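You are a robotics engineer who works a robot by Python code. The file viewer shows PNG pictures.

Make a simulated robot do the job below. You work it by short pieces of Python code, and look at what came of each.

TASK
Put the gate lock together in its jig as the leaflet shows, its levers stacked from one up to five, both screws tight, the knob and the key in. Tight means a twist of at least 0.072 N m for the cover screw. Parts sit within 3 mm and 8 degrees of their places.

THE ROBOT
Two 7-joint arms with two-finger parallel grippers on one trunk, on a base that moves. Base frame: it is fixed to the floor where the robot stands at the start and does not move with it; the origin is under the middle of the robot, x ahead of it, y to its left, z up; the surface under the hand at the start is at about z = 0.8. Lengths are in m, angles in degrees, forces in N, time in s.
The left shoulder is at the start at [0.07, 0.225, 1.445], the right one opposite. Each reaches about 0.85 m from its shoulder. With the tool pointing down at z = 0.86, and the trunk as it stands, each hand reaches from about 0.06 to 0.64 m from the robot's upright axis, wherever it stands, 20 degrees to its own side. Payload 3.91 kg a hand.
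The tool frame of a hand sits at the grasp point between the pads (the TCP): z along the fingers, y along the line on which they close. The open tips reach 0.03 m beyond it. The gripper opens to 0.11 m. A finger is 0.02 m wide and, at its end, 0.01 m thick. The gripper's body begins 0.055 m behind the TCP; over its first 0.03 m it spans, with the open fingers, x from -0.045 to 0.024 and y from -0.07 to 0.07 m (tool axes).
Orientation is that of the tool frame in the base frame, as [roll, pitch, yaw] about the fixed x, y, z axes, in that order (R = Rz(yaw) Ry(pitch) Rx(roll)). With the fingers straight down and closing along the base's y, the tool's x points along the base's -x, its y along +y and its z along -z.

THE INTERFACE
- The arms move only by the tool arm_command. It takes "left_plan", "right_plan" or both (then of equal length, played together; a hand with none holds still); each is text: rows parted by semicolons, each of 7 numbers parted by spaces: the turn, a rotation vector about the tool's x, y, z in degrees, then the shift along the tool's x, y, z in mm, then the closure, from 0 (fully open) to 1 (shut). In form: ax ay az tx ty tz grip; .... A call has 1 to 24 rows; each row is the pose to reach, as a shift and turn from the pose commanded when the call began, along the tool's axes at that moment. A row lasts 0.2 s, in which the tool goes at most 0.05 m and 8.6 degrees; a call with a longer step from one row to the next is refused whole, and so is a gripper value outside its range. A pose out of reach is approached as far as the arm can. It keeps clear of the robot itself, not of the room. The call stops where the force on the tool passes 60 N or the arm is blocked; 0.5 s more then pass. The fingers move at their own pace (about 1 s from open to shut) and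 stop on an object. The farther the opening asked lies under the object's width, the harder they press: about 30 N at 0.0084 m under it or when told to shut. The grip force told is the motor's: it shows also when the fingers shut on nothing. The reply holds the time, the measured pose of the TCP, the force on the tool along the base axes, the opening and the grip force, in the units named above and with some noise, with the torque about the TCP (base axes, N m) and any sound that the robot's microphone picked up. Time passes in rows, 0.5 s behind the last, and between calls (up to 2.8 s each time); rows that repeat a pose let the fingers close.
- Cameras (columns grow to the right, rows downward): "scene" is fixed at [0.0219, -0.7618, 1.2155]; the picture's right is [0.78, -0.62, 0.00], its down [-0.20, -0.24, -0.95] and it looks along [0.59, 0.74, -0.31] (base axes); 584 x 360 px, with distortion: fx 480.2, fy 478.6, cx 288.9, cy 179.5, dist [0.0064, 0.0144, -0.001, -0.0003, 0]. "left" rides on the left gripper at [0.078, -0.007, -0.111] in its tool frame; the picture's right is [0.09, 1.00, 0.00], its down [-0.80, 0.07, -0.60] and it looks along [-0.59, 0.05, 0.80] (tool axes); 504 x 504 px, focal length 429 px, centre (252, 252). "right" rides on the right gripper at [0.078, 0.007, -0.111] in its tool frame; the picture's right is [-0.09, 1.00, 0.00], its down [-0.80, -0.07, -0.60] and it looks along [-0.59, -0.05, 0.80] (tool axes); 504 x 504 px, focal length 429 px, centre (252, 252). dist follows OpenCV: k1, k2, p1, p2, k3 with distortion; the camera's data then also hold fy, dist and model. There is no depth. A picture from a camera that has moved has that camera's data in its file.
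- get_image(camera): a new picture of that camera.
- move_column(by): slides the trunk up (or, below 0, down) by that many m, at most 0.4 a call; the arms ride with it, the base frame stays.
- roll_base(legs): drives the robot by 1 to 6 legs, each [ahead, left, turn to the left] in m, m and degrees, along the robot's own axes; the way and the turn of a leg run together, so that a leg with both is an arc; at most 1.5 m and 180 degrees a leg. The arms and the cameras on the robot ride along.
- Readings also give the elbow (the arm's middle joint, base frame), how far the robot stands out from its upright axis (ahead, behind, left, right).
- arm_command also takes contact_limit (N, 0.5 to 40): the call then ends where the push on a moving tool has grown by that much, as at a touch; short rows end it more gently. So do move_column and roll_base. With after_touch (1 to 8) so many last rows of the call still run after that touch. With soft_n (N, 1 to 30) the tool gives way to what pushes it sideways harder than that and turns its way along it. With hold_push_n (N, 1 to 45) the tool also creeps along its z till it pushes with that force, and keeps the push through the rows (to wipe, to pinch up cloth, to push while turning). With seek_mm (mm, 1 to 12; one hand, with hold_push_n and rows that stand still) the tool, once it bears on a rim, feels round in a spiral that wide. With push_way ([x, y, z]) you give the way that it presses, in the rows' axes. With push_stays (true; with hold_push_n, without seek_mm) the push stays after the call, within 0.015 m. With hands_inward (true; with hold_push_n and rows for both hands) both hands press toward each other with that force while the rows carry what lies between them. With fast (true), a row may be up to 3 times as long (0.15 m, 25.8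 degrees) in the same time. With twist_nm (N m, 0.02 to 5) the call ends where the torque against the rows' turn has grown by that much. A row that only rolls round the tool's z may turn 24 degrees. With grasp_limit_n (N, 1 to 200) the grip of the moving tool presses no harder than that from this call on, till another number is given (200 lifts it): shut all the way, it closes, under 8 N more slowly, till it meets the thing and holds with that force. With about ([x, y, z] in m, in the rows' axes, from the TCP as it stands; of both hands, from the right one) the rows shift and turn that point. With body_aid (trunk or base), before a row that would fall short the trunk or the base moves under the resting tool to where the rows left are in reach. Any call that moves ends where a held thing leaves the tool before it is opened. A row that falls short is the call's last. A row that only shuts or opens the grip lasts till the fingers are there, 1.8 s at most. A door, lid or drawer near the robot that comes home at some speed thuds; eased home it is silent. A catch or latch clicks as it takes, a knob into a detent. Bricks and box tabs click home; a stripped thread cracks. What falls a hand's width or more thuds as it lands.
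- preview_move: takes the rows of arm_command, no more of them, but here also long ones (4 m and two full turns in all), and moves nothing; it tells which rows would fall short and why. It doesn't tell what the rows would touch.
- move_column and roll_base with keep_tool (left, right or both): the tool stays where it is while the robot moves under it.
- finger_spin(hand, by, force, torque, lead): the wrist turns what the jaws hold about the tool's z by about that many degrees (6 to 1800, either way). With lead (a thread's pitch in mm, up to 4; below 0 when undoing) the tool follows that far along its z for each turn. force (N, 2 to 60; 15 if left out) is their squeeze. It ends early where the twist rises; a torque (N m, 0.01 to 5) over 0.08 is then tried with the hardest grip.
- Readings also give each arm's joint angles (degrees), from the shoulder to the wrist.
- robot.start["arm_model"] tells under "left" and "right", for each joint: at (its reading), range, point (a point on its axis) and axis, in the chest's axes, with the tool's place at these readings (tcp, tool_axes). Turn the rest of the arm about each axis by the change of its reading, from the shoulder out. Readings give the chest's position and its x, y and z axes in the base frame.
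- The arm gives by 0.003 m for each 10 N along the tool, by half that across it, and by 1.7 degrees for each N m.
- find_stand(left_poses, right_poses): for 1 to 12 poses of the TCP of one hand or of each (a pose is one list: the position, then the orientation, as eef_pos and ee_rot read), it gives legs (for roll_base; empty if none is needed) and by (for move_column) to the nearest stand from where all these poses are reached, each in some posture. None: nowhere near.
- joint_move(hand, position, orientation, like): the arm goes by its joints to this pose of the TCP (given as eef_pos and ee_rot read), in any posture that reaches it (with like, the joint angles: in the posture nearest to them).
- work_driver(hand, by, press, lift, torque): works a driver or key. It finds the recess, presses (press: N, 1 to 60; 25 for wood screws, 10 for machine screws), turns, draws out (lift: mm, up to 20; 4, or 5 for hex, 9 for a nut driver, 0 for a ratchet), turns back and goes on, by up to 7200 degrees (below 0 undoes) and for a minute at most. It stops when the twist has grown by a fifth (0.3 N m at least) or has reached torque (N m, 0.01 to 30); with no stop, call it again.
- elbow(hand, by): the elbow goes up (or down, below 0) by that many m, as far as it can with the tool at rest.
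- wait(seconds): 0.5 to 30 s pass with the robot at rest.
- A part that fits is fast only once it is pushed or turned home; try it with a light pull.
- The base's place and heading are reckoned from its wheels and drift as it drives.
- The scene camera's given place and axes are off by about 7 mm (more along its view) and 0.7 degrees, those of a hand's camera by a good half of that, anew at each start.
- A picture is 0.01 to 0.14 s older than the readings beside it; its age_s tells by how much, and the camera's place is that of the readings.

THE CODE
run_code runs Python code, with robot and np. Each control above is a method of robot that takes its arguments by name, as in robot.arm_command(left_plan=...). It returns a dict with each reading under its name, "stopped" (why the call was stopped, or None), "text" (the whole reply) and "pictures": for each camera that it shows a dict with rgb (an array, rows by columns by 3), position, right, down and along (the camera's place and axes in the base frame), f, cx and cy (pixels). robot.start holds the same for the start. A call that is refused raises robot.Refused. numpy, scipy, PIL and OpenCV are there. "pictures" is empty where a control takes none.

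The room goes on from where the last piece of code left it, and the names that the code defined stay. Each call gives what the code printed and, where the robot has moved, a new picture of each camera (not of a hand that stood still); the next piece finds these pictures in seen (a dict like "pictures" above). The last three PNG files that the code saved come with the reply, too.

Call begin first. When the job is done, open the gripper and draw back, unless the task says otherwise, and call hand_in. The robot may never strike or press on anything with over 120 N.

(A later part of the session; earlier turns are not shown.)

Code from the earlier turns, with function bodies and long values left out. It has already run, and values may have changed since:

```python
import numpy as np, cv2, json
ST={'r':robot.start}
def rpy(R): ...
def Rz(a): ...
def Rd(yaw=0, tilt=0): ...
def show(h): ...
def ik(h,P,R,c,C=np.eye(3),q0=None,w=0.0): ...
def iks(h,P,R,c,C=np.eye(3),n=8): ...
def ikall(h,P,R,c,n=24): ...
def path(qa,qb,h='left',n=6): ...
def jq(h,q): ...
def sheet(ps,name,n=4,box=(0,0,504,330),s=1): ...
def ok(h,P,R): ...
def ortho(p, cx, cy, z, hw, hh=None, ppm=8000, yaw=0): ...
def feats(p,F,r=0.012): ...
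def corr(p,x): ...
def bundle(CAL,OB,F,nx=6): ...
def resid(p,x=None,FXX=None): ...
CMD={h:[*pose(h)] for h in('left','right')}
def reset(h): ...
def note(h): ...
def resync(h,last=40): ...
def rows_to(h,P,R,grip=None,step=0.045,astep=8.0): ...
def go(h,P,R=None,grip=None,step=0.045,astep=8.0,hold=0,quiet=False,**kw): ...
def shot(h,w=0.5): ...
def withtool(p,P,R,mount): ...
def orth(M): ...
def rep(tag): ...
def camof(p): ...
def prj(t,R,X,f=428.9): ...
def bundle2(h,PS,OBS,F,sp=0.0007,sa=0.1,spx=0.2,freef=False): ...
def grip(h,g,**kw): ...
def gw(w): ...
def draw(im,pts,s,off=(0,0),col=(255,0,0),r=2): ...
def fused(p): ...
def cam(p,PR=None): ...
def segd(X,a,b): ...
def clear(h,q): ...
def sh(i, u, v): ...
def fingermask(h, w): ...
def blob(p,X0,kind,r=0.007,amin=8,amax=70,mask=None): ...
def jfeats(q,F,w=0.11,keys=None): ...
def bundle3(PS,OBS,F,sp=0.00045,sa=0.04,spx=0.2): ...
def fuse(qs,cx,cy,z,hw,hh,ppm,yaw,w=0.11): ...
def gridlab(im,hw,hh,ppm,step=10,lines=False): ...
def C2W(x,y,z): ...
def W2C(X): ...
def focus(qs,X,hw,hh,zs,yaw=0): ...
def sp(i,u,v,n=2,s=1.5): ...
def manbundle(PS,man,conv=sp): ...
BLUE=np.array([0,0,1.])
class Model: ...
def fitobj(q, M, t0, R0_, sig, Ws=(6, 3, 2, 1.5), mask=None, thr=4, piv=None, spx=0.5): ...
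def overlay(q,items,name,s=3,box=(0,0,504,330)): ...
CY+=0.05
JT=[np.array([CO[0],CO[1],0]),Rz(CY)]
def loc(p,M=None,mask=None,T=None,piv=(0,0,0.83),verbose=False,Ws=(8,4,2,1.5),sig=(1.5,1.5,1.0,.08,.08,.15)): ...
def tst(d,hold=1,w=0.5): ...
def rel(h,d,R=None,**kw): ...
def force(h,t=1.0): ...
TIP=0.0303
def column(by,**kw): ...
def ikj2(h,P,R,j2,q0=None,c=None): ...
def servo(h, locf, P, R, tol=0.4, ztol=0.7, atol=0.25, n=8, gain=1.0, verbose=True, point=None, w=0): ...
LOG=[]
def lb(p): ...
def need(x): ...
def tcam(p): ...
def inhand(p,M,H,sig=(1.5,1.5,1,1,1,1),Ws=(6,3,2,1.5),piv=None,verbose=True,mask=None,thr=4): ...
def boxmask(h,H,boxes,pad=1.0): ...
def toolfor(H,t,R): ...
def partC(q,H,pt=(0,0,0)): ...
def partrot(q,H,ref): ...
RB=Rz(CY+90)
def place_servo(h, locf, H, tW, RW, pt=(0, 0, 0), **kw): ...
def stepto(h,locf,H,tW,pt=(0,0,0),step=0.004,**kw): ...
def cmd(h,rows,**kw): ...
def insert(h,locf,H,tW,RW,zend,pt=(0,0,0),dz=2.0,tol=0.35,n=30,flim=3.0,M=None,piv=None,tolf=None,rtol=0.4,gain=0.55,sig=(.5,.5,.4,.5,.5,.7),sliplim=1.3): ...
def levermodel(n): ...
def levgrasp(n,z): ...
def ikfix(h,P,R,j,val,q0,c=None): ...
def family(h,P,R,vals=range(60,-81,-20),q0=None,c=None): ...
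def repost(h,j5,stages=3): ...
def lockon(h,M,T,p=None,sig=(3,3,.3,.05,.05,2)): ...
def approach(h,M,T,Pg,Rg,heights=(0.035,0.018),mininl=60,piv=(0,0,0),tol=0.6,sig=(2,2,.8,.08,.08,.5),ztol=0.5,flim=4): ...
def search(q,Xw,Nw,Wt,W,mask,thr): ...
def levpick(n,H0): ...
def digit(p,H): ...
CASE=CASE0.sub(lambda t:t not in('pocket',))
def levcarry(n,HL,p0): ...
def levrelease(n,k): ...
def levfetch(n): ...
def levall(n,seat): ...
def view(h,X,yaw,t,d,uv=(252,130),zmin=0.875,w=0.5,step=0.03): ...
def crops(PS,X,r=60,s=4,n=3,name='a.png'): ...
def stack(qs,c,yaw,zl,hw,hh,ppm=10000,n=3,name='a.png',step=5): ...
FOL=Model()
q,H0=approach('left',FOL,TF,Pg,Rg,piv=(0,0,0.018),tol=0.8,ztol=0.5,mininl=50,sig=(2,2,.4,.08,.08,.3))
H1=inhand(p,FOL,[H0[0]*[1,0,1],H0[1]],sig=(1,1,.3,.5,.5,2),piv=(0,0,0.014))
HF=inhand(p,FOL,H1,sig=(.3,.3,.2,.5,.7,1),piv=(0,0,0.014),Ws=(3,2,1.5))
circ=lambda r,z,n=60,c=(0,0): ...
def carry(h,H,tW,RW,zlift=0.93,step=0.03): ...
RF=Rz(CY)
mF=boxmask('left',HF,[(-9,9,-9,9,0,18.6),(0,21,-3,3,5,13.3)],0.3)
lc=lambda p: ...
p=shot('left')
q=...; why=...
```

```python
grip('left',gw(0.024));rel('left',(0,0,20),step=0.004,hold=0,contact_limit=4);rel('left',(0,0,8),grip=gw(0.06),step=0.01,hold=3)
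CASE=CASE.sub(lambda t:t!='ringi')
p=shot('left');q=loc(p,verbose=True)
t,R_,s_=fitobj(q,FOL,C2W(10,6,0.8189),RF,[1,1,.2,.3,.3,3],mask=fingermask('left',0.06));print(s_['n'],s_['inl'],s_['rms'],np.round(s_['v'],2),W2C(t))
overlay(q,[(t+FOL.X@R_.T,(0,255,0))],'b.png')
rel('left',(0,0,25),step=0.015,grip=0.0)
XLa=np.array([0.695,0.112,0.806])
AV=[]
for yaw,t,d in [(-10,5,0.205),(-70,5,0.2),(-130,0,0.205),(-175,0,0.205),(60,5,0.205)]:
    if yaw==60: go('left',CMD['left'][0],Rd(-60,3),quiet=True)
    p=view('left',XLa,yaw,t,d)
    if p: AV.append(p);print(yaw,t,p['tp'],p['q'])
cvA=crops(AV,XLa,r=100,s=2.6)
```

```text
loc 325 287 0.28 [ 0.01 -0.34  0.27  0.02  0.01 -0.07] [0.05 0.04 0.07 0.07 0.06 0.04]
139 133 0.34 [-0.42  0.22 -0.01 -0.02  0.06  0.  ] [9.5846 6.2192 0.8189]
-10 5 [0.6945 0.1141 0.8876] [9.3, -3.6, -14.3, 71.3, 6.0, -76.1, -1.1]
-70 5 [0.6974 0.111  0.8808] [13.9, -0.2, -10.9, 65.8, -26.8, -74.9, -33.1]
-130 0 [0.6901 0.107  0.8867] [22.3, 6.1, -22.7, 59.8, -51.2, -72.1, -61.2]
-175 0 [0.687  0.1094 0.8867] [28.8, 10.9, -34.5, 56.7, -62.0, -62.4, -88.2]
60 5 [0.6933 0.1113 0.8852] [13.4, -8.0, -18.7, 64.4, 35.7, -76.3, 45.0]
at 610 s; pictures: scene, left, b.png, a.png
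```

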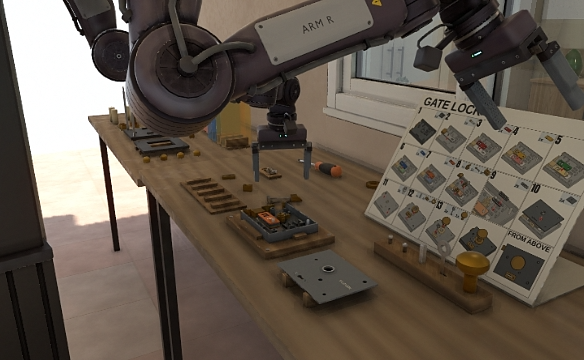

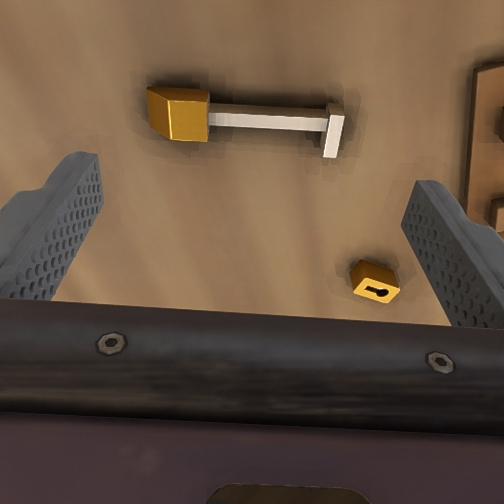

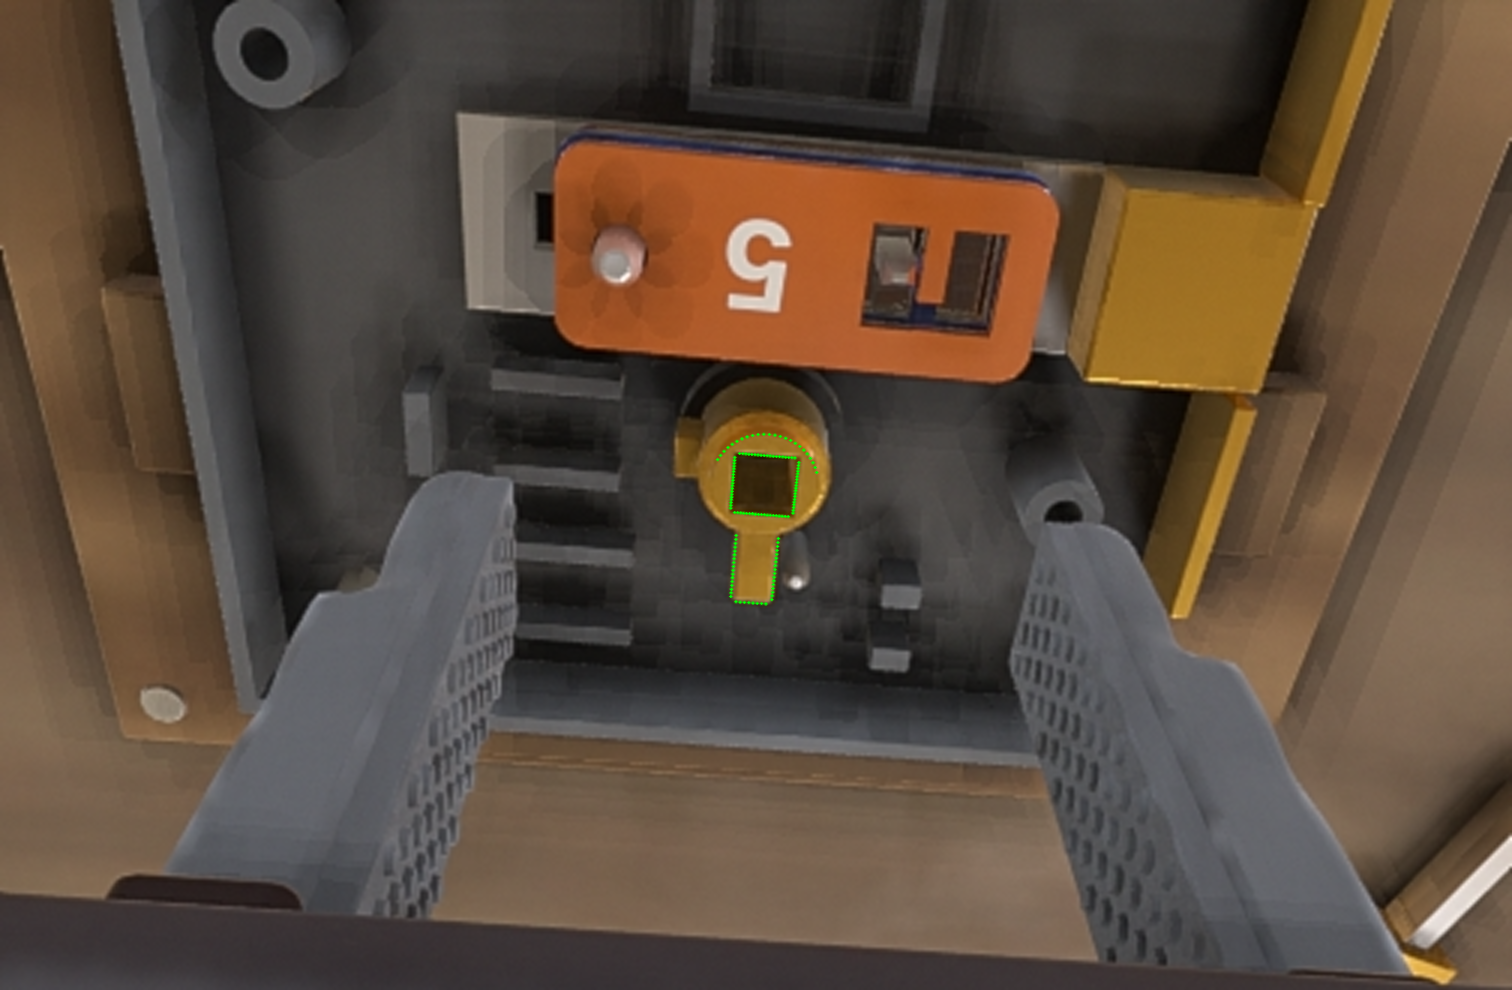

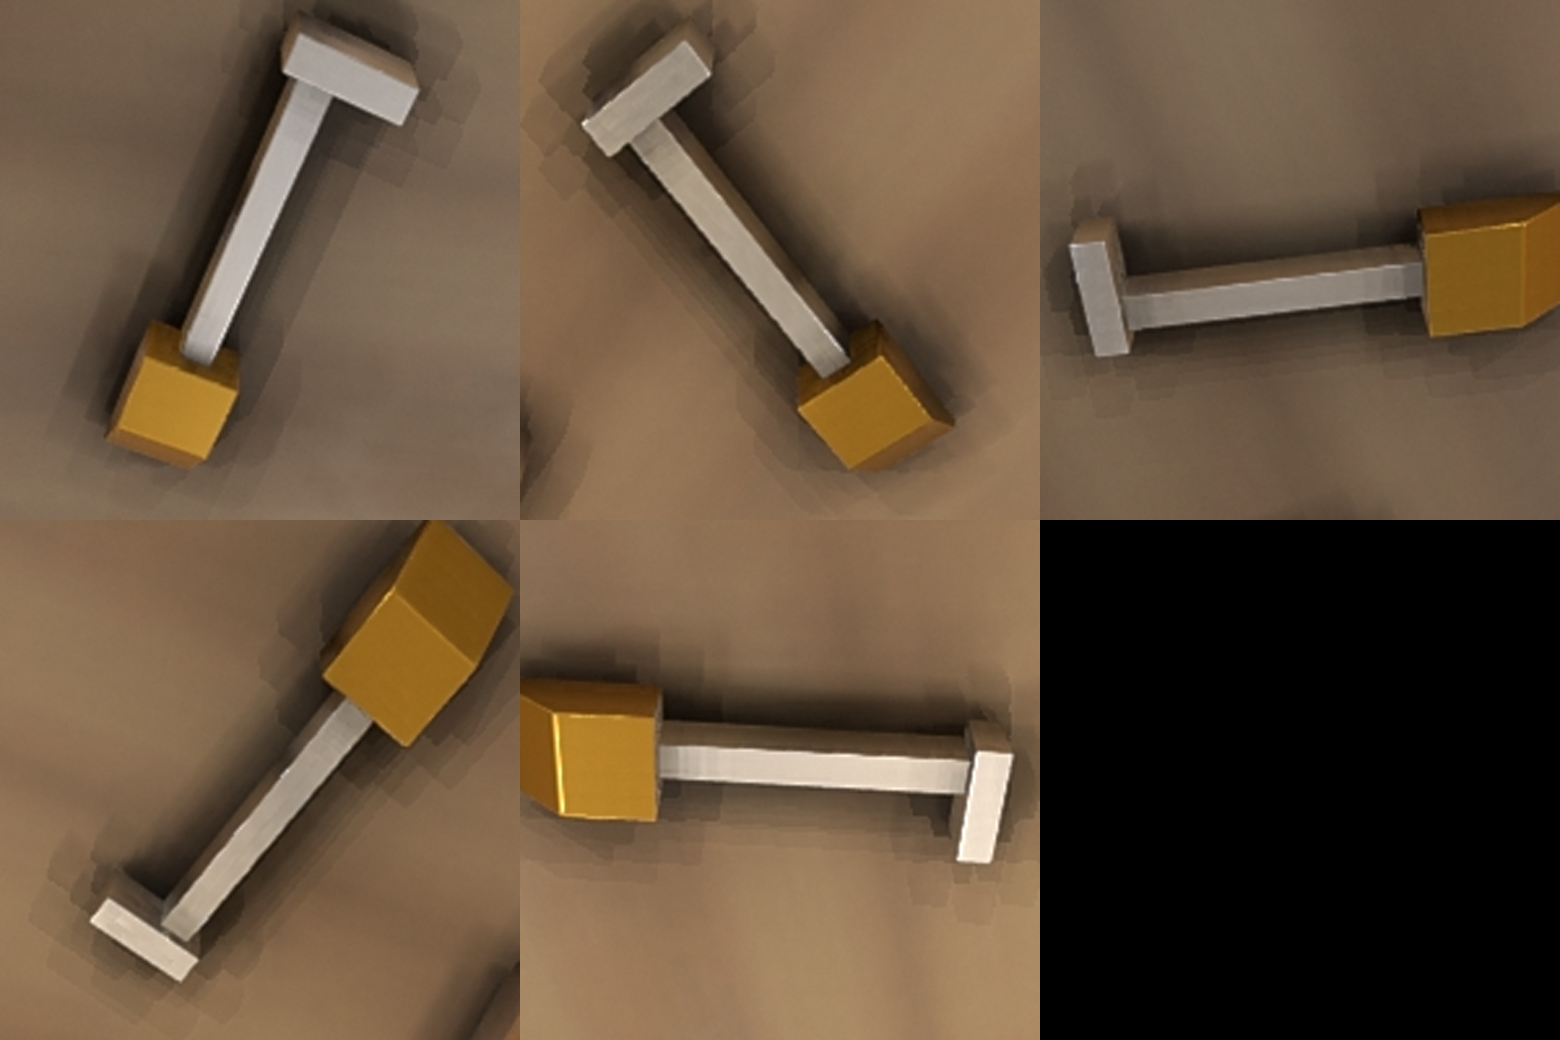

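```python
man={'TLo':[(418,91),(685,40),(1070,245),(91,918),(991,862)],'TLi':[(402,125),(711,72),(1107,241),(108,898),(957,860)],'TSo':[(302,33),(584,124),(1095,356),(181,981),(1012,753)],'TSi':[(285,69),(610,156),(1129,353),(198,960),(976,752)],
'HLi':[(238,395),(883,354),(1426,233),(324,677),(655,821)],'HSi':[(143,357),(798,410),(1430,336),(405,746),(655,717)],'HLo':[(207,461),(933,420),(1523,225),(394,589),(562,816)],'HSo':[(118,424),(850,470),(1523,327),(476,665),(556,713)]}
FA,AC=manbundle(AV,man,cvA);print(FA)
hi=(FA['HLi']+FA['HSi'])/2;d=(FA['TSi']+FA['TSo']-FA['TLi']-FA['TLo']+FA['HSi']+FA['HSo']-FA['HLi']-FA['HLo']);ayaw=np.degrees(np.arctan2(d[1],d[0]))+90;print(ayaw)
for k,v in FA.items(): print(k,Rz(-ayaw)@(v-hi)*1000)
zs=np.arange(0.798,0.818,0.0005)
print(focus(AC,hi+Rz(ayaw)@[-0.025,0,0],0.006,0.012,zs,ayaw))
cA=hi+Rz(ayaw)@[-0.015,0,0]
stack(AC,cA,ayaw-90,[hi[2],FA['TLo'][2],0.809,0.7997],0.05,0.018,8000,n=2)
```

```text
px 0.4196060838264924 pose corr [0.2969 0.3611 0.2565] [0.0026 0.0025 0.0043]
{'TLo': array([0.6672, 0.1382, 0.8126]), 'TLi': array([0.6722, 0.1356, 0.8124]), 'TSo': array([0.6578, 0.121 , 0.8126]), 'TSi': array([0.6628, 0.1183, 0.8126]), 'HLi': array([0.7159, 0.1065, 0.8137]), 'HSi': array([0.7074, 0.0908, 0.8135]), 'HLo': array([0.7297, 0.0989, 0.8139]), 'HSo': array([0.7213, 0.0835, 0.8136])}
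-28.514430163872888
TLo [-57.9119  13.5278  -1.0215]
TLi [-52.3383  13.6051  -1.1787]
TSo [-57.9776  -6.037   -1.0379]
TSi [-52.2732  -6.0621  -1.0135]
HLi [-0.0073  8.8937  0.0901]
HSi [ 0.0073 -8.8937 -0.0901]
HLo [15.7254  8.8866  0.3377]
HSo [15.7114 -8.7069 -0.0357]
(np.float64(0.8094999999999988), array([0.1 , 0.13, 0.15, 0.15, 0.13, 0.12, 0.12, 0.13, 0.15, 0.21, 0.28, 0.3 , 0.32, 0.34, 0.36, 0.39, 0.42, 0.44, 0.43, 0.44, 0.48, 0.59, 0.81, 1.  , 0.87,
       0.59, 0.45, 0.43, 0.41, 0.38, 0.36, 0.35, 0.34, 0.33, 0.32, 0.31, 0.27, 0.24, 0.21, 0.17]))
at 610 s; pictures: a.png
```

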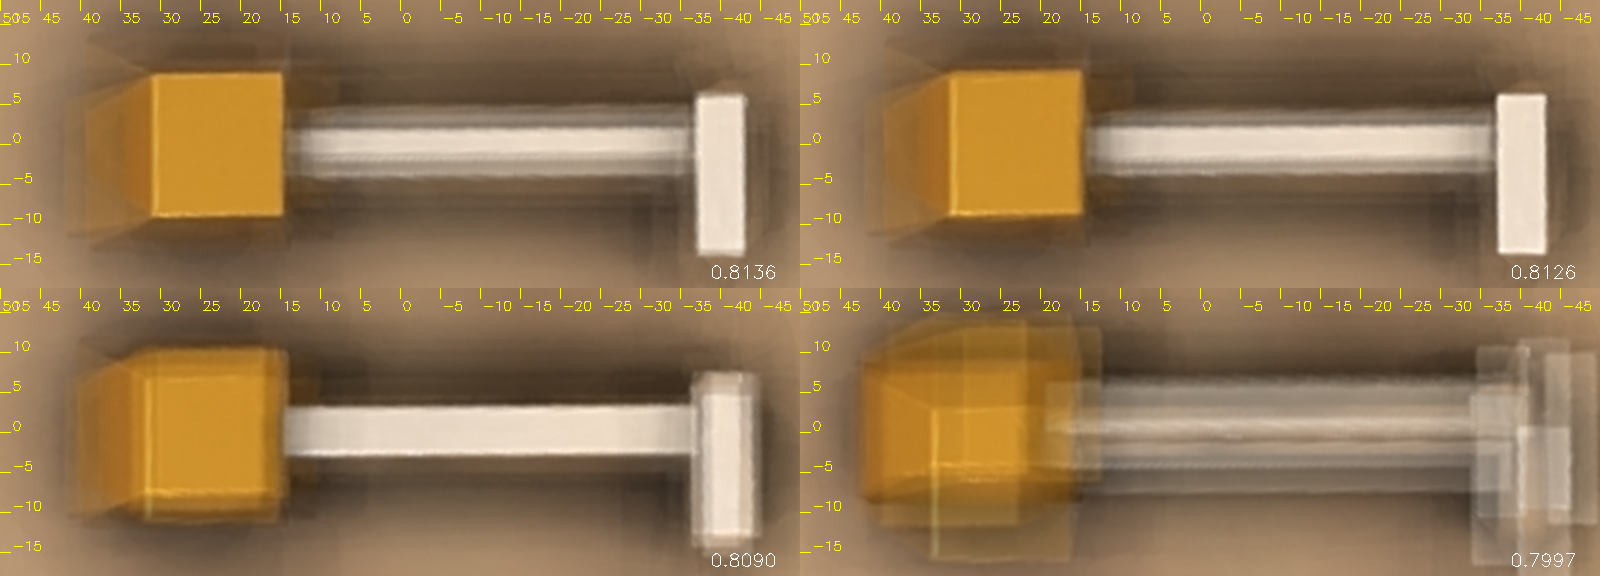

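```python
LAT=Model()
LAT.rect(0,15.8,-8.95,8.95,14,1,np.array([.7,.5,-.7]),'head',0.6)
LAT.seg((-50,3,9.8),(-2,3,9.8),(0,-1,0),BLUE,'shaft').seg((-50,-3,9.8),(-2,-3,9.8),(0,1,0),BLUE,'shaft')
LAT.rect(-58,-52.2,-6.1,13.7,12.9,1,BLUE,'tail',0.6)
LAT.done()
TA=[np.r_[hi[:2],0.7996],Rz(ayaw)]
out=[]
for qq in AC:
    t,R_,s_=fitobj(qq,LAT,*TA,[1,1,.1,.05,.05,2],mask=fingermask('left',0.11));print(s_['n'],s_['inl'],s_['rms'],np.round(s_['v'],2));out.append(s_['v'])
v=np.median(out,0);TA=[TA[0]+TA[1]@v[:3]/1000,TA[1]@Rz(v[5])];ayaw=rpy(TA[1])[2]
Rg=Rd(ayaw-180);Pg=TA[0]+TA[1]@[-0.012,0,0.0063+TIP];print(Pg,ayaw)
Pu=Pg+[0,0,0.06]
for yw in(-30,-120): go('left',Pu,Rd(yw),quiet=True,step=0.02)
need(ok('left',Pu,Rg));go('left',Pu,Rg,grip=gw(0.03),hold=3,step=0.02);print(ST['all']['left_joint angles'])
need(ok('left',Pg,Rg))
T,s_=lockon('left',LAT,TA);need(s_['inl']>100)
q,H0=approach('left',LAT,TA,Pg,Rg,piv=(-0.012,0,0.01),tol=0.8,ztol=0.5,mininl=90,sig=(2,2,.4,.08,.08,.3));print(H0[0],ST['all']['left_joint angles'])
overlay(q,[(TA[0]+LAT.X@TA[1].T,(0,255,0))],'a.png',s=4,box=(100,50,420,330))
```

```text
274 273 0.2 [ 0.06 -0.15 -0.06 -0.    0.01  0.17]
274 239 0.24 [-0.04 -0.13 -0.07 -0.    0.01  0.4 ]
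264 231 0.27 [-0.19  0.08 -0.   -0.   -0.    0.44]
274 258 0.22 [-0.1   0.06  0.04 -0.    0.01  0.35]
274 256 0.27 [0.12 0.04 0.03 0.   0.   0.16]
[0.7011 0.1044 0.8362] -28.169160992027546
left pos [0.7007, 0.1043, 0.8967] rot [-179.8, -0.1, -28.2] F [0.0, 0.1, -0.5] T [0.01, 0.0, -0.02] w 0.0297 gf 0.0 t 619.1
[37.6, 12.9, -47.7, 53.1, -66.8, -51.8, -109.7]
lockon 272 249 0.32 [ 1.01  0.76  0.22 -0.    0.   -0.2 ]
  approach [  0.36  -0.59 -15.99]
  servo [-0.11  0.44 -2.76] [ 0.36 -0.17  0.39] 242 0.22
  servo [ 0.62 -0.64 -1.61] [-0.41 -0.21 -0.14] 238 0.23
  servo [ 0.36  0.5  -0.4 ] [-0.11  0.06 -0.13] 244 0.18
[ 0.0121 -0.0005  0.037 ] [38.9, 8.1, -53.5, 38.4, -53.0, -44.6, -120.8]
at 624 s; pictures: scene, left, a.png
```

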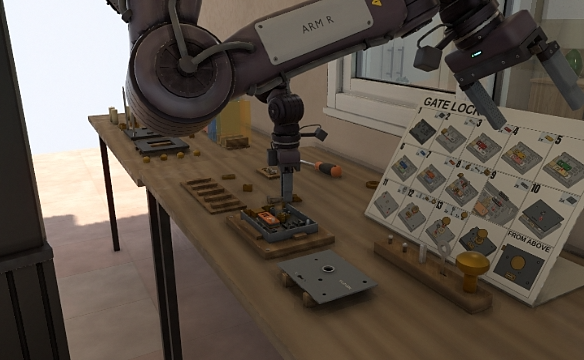

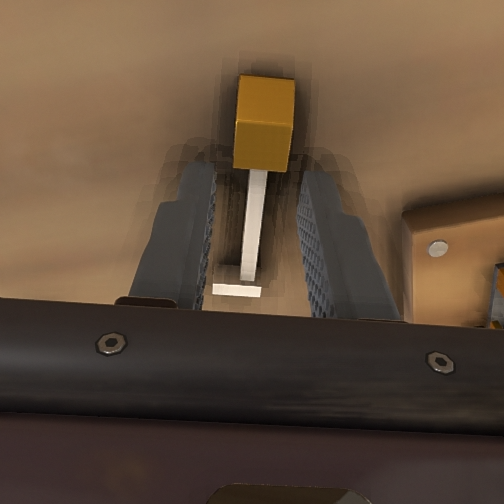

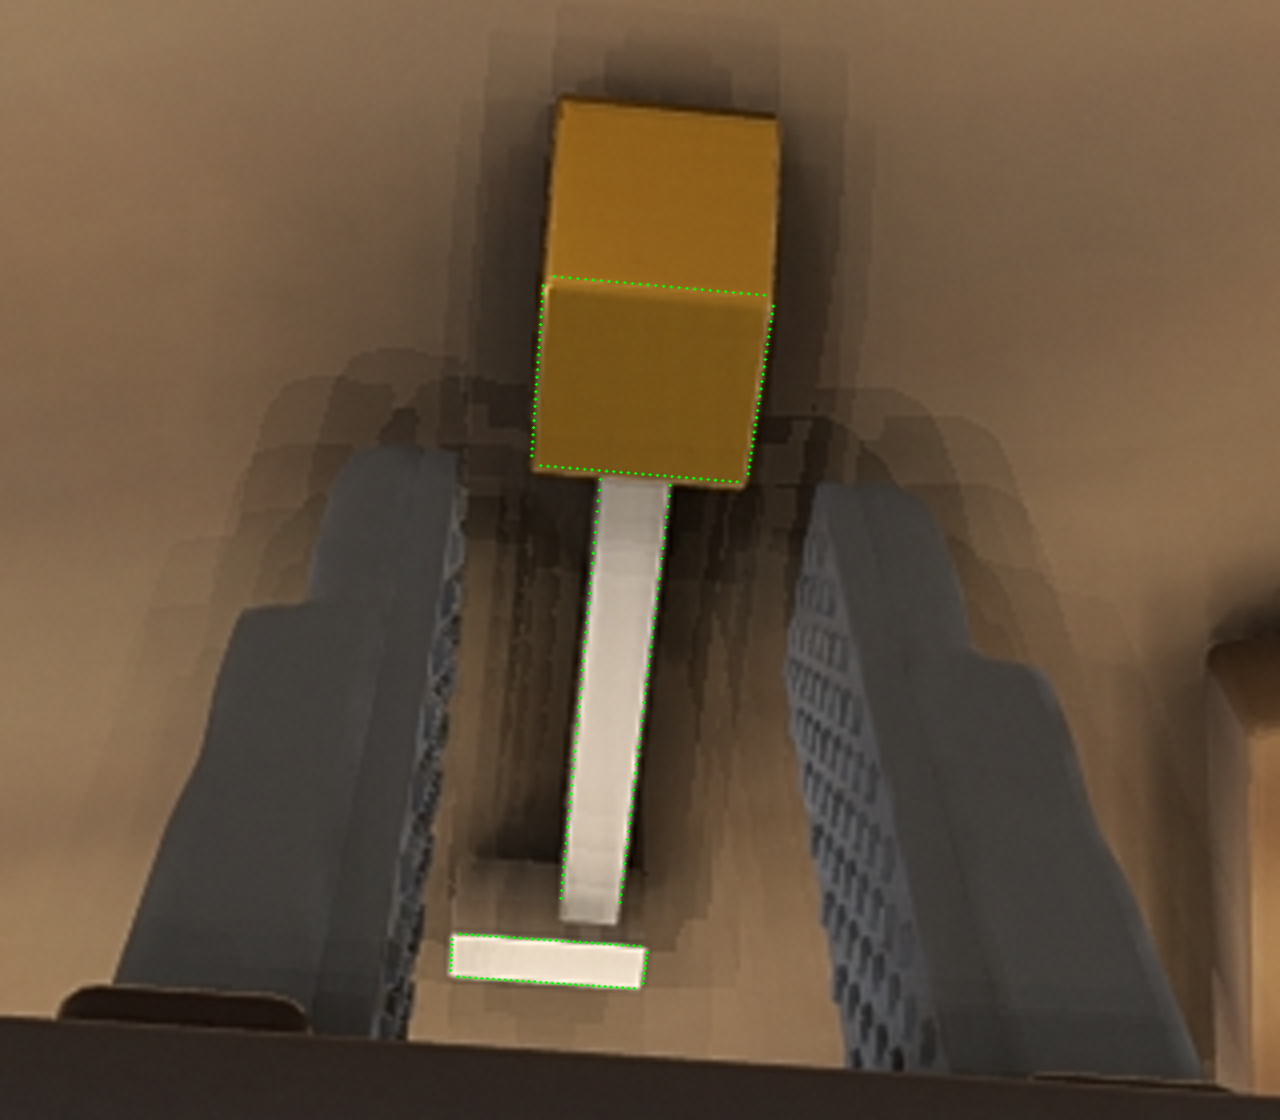

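```python
LAT=Model();wb=np.array([.7,.5,-1.])
LAT.rect(0,15.8,-8.95,8.95,14,1,wb,'head',0.6,sides='023')
LAT.seg((-50,3,9.8),(-2,3,9.8),(0,-1,0),BLUE,'shaft').seg((-50,-3,9.8),(-2,-3,9.8),(0,1,0),BLUE,'shaft')
LAT.rect(-58,-52.2,-6.1,13.7,12.9,1,BLUE,'tail',0.6)
LAT.done()
for qq in LOG[-5:]:
    q0=cam(qq['raw']) if 'raw' in qq else qq
    t,R_,s_=fitobj(q0,LAT,*TA,[2,2,3,.05,.05,1],mask=fingermask('left',0.03),Ws=(3,2,1.5));print(s_['n'],s_['inl'],s_['rms'],np.round(s_['v'],2),np.round(s_['sd'],2),q0['P'][2],q0['tp'][2])
for qq in AC:
    t,R_,s_=fitobj(qq,LAT,*TA,[2,2,3,.05,.05,1],mask=fingermask('left',0.11),Ws=(3,2,1.5));print(s_['n'],s_['inl'],s_['rms'],np.round(s_['v'],2),np.round(s_['sd'],2))
```

```text
246 240 0.27 [-0.56 -0.04 -0.65 -0.   -0.01 -0.03] [0.19 0.04 0.32 0.05 0.05 0.09] 0.8686215077532992 0.8698
246 241 0.24 [-0.81 -0.07 -0.87 -0.   -0.01 -0.05] [0.18 0.04 0.28 0.05 0.05 0.08] 0.854187983764759 0.8551
246 235 0.26 [-1.12 -0.09 -1.18 -0.   -0.01 -0.04] [0.18 0.04 0.25 0.05 0.05 0.08] 0.8389548418806481 0.8395
246 231 0.24 [-1.   -0.08 -1.   -0.   -0.01 -0.02] [0.17 0.04 0.24 0.05 0.05 0.08] 0.8378047698034835 0.8389
246 240 0.25 [-1.07 -0.08 -1.07 -0.   -0.01 -0.05] [0.17 0.04 0.24 0.05 0.05 0.08] 0.8365991587798762 0.8376
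246 245 0.15 [ 0.27 -0.11 -0.59 -0.    0.   -0.18] [0.1  0.07 0.3  0.05 0.05 0.09]
246 236 0.24 [ 0.31 -0.56 -1.35 -0.    0.    0.07] [0.09 0.1  0.3  0.05 0.05 0.1 ]
246 235 0.26 [-0.21 -0.07 -0.32 -0.    0.    0.12] [0.06 0.13 0.31 0.05 0.05 0.1 ]
246 239 0.25 [-0.13  0.06  0.14 -0.   -0.    0.01] [0.12 0.09 0.33 0.05 0.05 0.09]
246 243 0.24 [ 0.09 -0.07  0.18  0.    0.   -0.2 ] [0.06 0.14 0.29 0.05 0.05 0.09]
at 624 s; pictures: none, as the robot has not moved
```

```python
lf=lambda p:loc(p,LAT,T=TA,piv=(-0.012,0,0.01),sig=(2,2,1.5,.08,.08,.3))
q,okk=servo('left',lf,Pg,Rg,tol=0.7,ztol=0.5,atol=0.45,gain=0.7,n=6)
H0=[q['R'].T@(TA[0]-q['P']),q['R'].T@TA[1]];print(H0[0],ST['all']['left_eef_pos']);need(H0[0][0]>0.011)
grip('left',gw(0.014));grip('left',1.0);show('left');need(0.003<ST['all']['left_grip_width']<0.0075)
mk=fingermask('left',0.0075)
p=shot('left');H1=inhand(p,LAT,[H0[0]*[1,0,1],H0[1]],sig=(1,1,.2,.3,.2,1),piv=(-0.012,0,0.008),mask=mk)
rel('left',(0,0,15),step=0.005,hold=2);show('left')
p=shot('left');HA=inhand(p,LAT,H1,sig=(.2,.3,.1,.5,.7,.7),piv=(-0.012,0,0.008),Ws=(3,2,1.5),mask=mk)
overlay(tcam(p),[(HA[0]+LAT.X@HA[1].T,(0,255,0))],'a.png',s=4,box=(100,50,420,330))
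```

```text
servo [-0.62  0.95 -1.38] [-0.16 -0.02 -0.16] 240 0.24
  servo [ 0.05  0.1  -0.36] [-0.12 -0.06 -0.13] 239 0.22
[ 0.0121 -0.      0.0369] [0.6996, 0.1037, 0.8364]
left pos [0.7001, 0.1041, 0.8362] rot [179.7, -0.1, -28.2] F [0.4, 0.0, -0.2] T [0.0, 0.0, 0.01] w 0.005 gf 29.7 t 626.7
inhand 81 80 0.2 t [11.95  0.03 36.87] rot [-0.13 -0.07 -0.07] dv [-0.12 -0.04  0.08 -0.05  0.05  0.06] sd [0.15 0.05 0.18 0.3  0.17 0.1 ]
left pos [0.6995, 0.1057, 0.851] rot [179.7, 0.0, -28.1] F [-0.5, 1.2, -0.9] T [-0.01, -0.05, 0.01] w 0.005 gf 31.0 t 628.5
inhand 81 81 0.18 t [11.91  0.04 36.89] rot [-0.22  0.06 -0.11] dv [-0.02  0.02  0.01 -0.1   0.13 -0.03] sd [0.1  0.05 0.1  0.48 0.27 0.1 ]
at 629 s; pictures: scene, left, a.png
```

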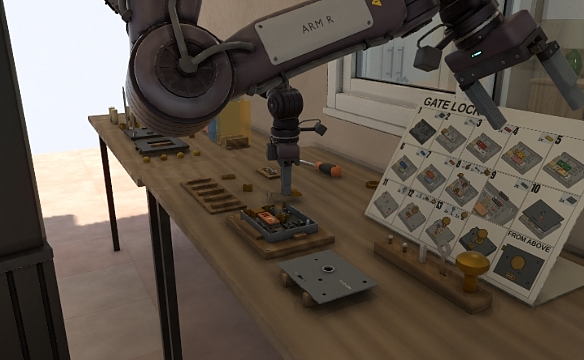

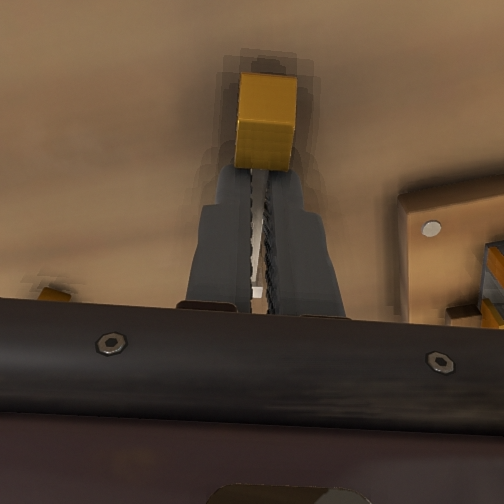

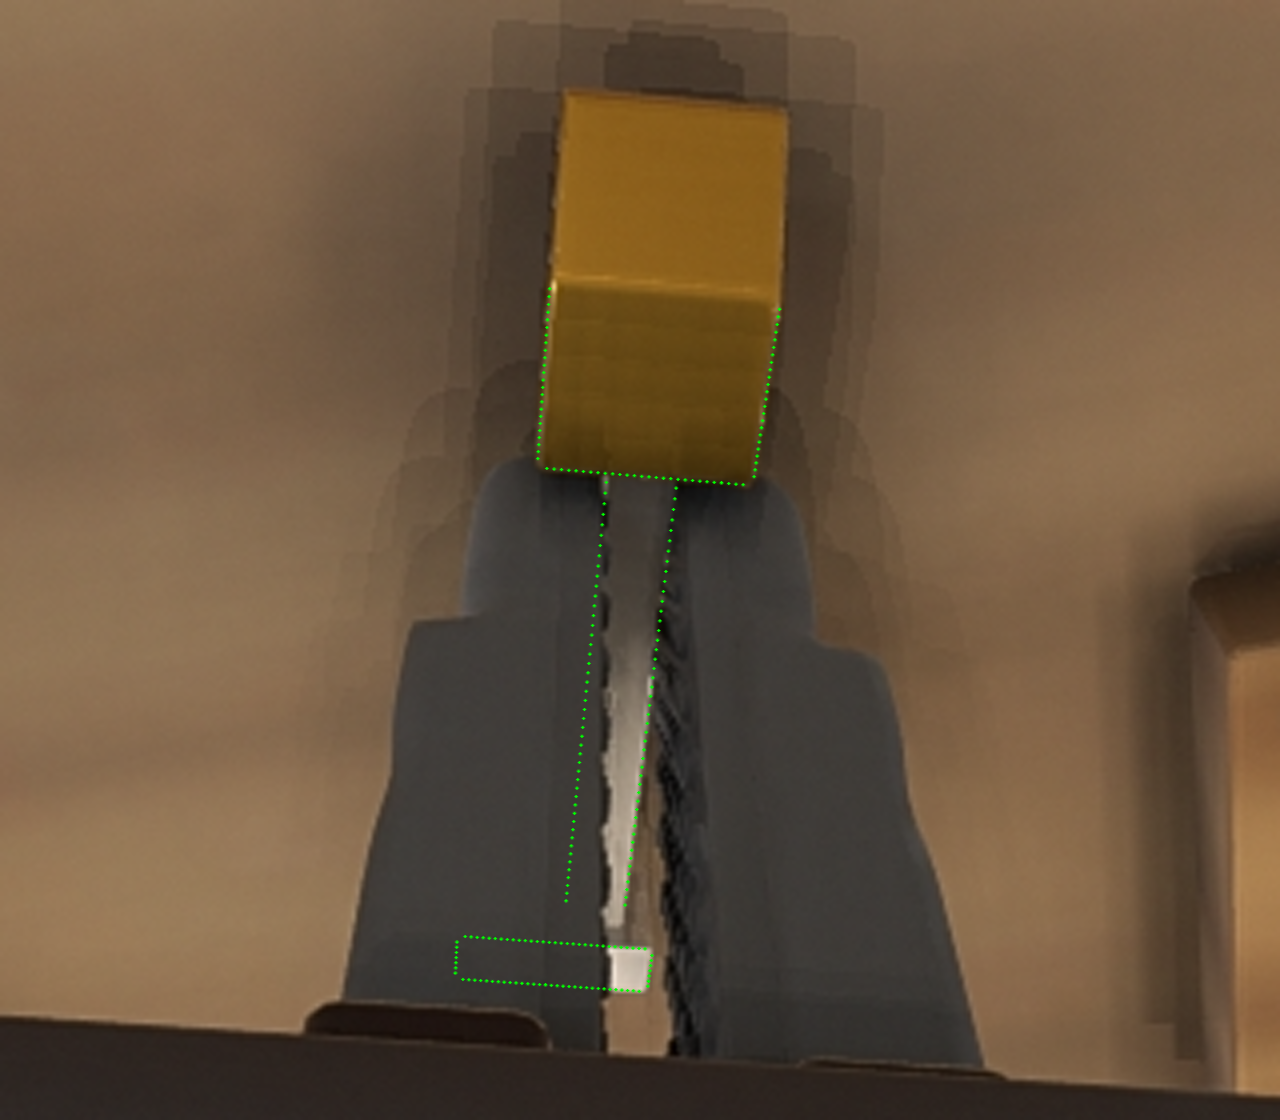

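```python
TLA=lambda z:C2W(35.87,54.3,z)
carry('left',HA,TLA(0.862),RB,zlift=0.90)
mA=boxmask('left',HA,[(0,27,-9,9,0,14),(-52,0,-3,3,0,10),(-58,-52,-6,14,0,13)],0.5)
CASE=CASE.sub(lambda t:t!='ringo')
lc=lambda p:loc(p,mask=mA)
p=shot('left');HA2=inhand(p,LAT,HA,sig=(.2,.3,.1,.5,.7,.7),piv=(-0.012,0,0.008),Ws=(3,2,1.5),mask=mk)
stepto('left',lc,HA,TLA(0.848),step=0.006)
q,okk=place_servo('left',lc,HA,TLA(0.8385),RB,tol=0.45,ztol=1.0,atol=0.3,n=10,gain=0.65)
print(partC(q,HA,(14,0,0)),partC(q,HA,(-25,0,0)),partC(q,HA,(-52.2,13,0)))
overlay(q,[(JT[0]+CASE.X@JT[1].T,(255,0,0)),(q['P']+(HA[0]+LAT.X@HA[1].T)@q['R'].T,(0,255,0))],'a.png')
```

```text
[11.5, -0.6, -30.1, 73.2, -40.2, -81.5, -30.5]
inhand 80 80 0.23 t [11.88  0.04 36.86] rot [-0.33  0.   -0.07] dv [-0.03  0.    0.02 -0.11 -0.06  0.04] sd [0.11 0.05 0.1  0.48 0.27 0.1 ]
  servo [ 0.51  0.78 -8.84] [ 0.3  -0.02 -0.09] 211 0.15
  servo [ 0.73 -0.61 -2.96] [-0.27  0.1   0.01] 203 0.15
  servo [-0.24 -0.16 -0.75] [ 0.18 -0.17 -0.01] 195 0.2
[36.0746 68.4996  0.8392] [36.0806 29.4999  0.8393] [23.0848  2.2982  0.8395]
at 637 s; pictures: scene, left, a.png
```

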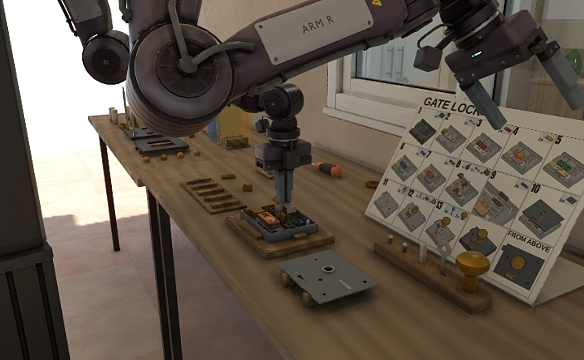

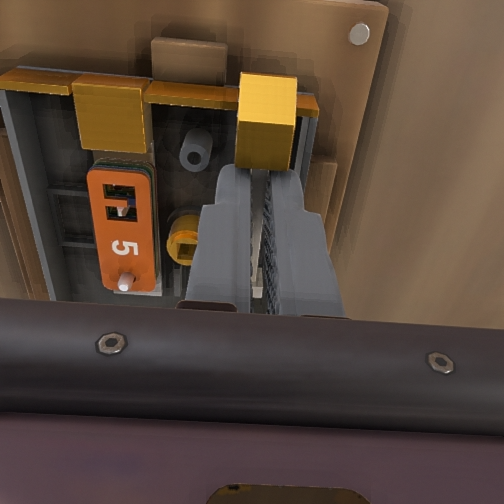

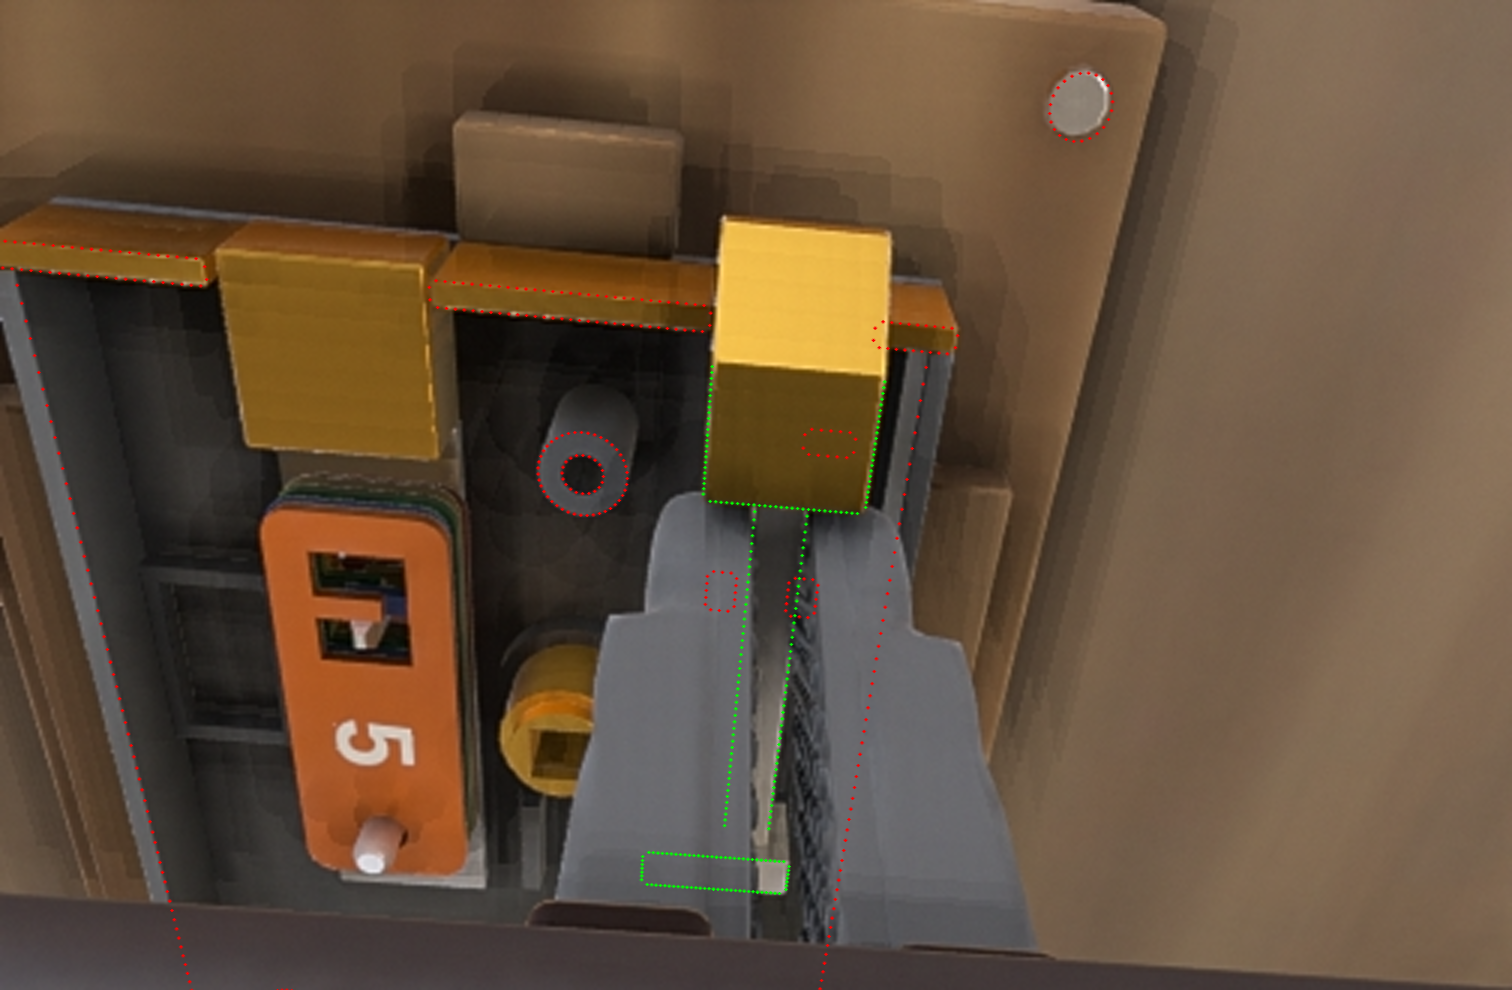

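```python
LATH=LAT.sub(lambda t:t=='head')
q,why=insert('left',lc,HA,TLA(0),RB,0.8215,dz=1.6,tolf=lambda z:0.45 if (0.8338<z<0.8375 or 0.8268<z<0.8295) else 0.7,flim=2.5,n=36,M=LATH,piv=(-0.012,0,0.008),sig=(.3,.3,.2,.3,1.5,.5),rtol=0.3);print(why,partC(q,HA))
```

```text
z 0.8392 e [-0.2 -0.2] rv [ 0.18 -0.17 -0.01] F [ 0.2  0.  -0.9] slip [ 0.3 -0.  -0.2]
  z 0.8379 e [-0.25 -0.18] rv [ 0.15 -0.24 -0.01] F [ 0.  -0.1 -0.9] slip [ 0.3 -0.  -0.2]
  z 0.8352 e [-0.85 -0.23] rv [ 0.15 -0.27 -0.08] F [-0.4  0.2 -1.3] slip [ 0.3 -0.  -0.2]
  z 0.8353 e [-0.86 -0.04] rv [ 0.16 -0.27 -0.07] F [-0.8  0.4 -0.8] slip [ 0.3 -0.  -0.3]
  z 0.8360 e [-0.07 -0.58] rv [ 0.15 -0.25 -0.02] F [-0.2 -0.1 -0.9] slip [ 0.3 -0.  -0.2]
  z 0.8360 e [-0.06 -0.56] rv [ 0.15 -0.25 -0.02] F [ 0.2 -0.1 -0.8] slip [ 0.3 -0.  -0.2]
  z 0.8360 e [-0.06 -0.54] rv [ 0.15 -0.25 -0.01] F [ 0.  -0.  -0.9] slip [ 0.3 -0.  -0.2]
  z 0.8358 e [0.37 0.2 ] rv [ 0.17 -0.24 -0.06] F [-0. -0. -1.] slip [ 0.3 -0.  -0.2]
  >> stopped in row 3 (left hand): the force on the tool changed by as much as was asked; the commanded pose now lies on the row's line, as far along as the tool got
  touch at z 0.8346 [0.21 0.65] [-0.5 -0.2 -0.6]
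touch [35.659  53.6513  0.8346]
at 646 s; pictures: scene, left
```

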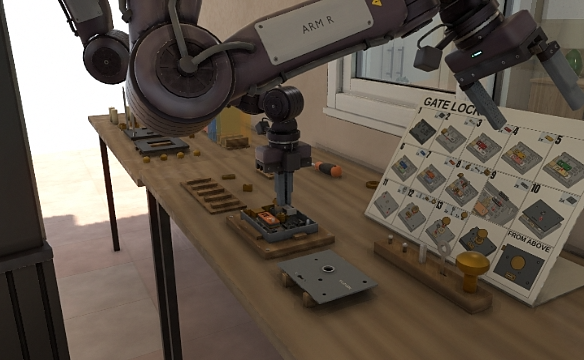

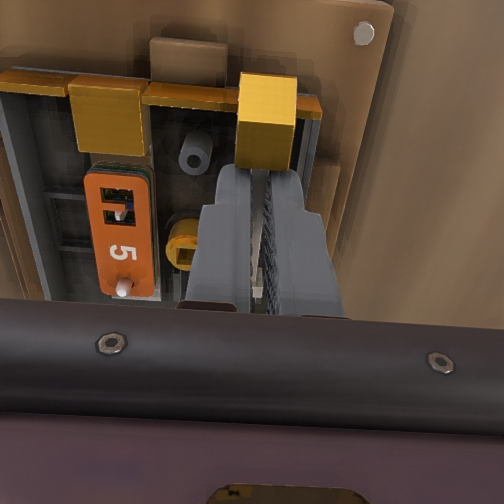

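```python
q,why=insert('left',lc,HA,TLA(0),RB,0.8215,dz=1.4,tolf=lambda z:0.5 if (0.8338<z<0.8375 or 0.8268<z<0.8295) else 0.75,flim=2.5,n=30,M=LATH,piv=(-0.012,0,0.008),sig=(.3,.3,.2,.3,1.5,.5),rtol=0.3);print(why,partC(q,HA))
overlay(q,[(JT[0]+CASE.X@JT[1].T,(255,0,0)),(q['P']+(HA[0]+LAT.X@HA[1].T)@q['R'].T,(0,255,0))],'a.png',s=5,box=(130,40,400,320))
```

```text
z 0.8346 e [0.21 0.65] rv [ 0.1  -0.24 -0.02] F [-0.2  0.4 -0.6] slip [ 0.3  0.  -0.3]
  z 0.8354 e [0.18 0.58] rv [ 0.22 -0.19 -0.05] F [-0.  -0.  -0.7] slip [ 0.3  0.  -0.3]
  z 0.8351 e [ 0.51 -0.71] rv [ 0.14 -0.27 -0.  ] F [ 0.2 -0.1 -1.2] slip [ 0.3  0.  -0.3]
  z 0.8357 e [-0.41  0.45] rv [ 0.17 -0.22 -0.02] F [ 0.2 -0.1 -1.1] slip [ 0.3  0.  -0.3]
  z 0.8353 e [ 0.5  -0.03] rv [ 0.17 -0.26 -0.02] F [ 0.   0.  -1.1] slip [ 0.3  0.  -0.3]
  >> stopped in row 3 (left hand): the force on the tool changed by as much as was asked; the commanded pose now lies on the row's line, as far along as the tool got
  touch at z 0.8348 [ 0.36 -0.08] [ 0.4  0.1 -0.1]
touch [35.5117 54.3824  0.8348]
at 651 s; pictures: scene, a.png
```

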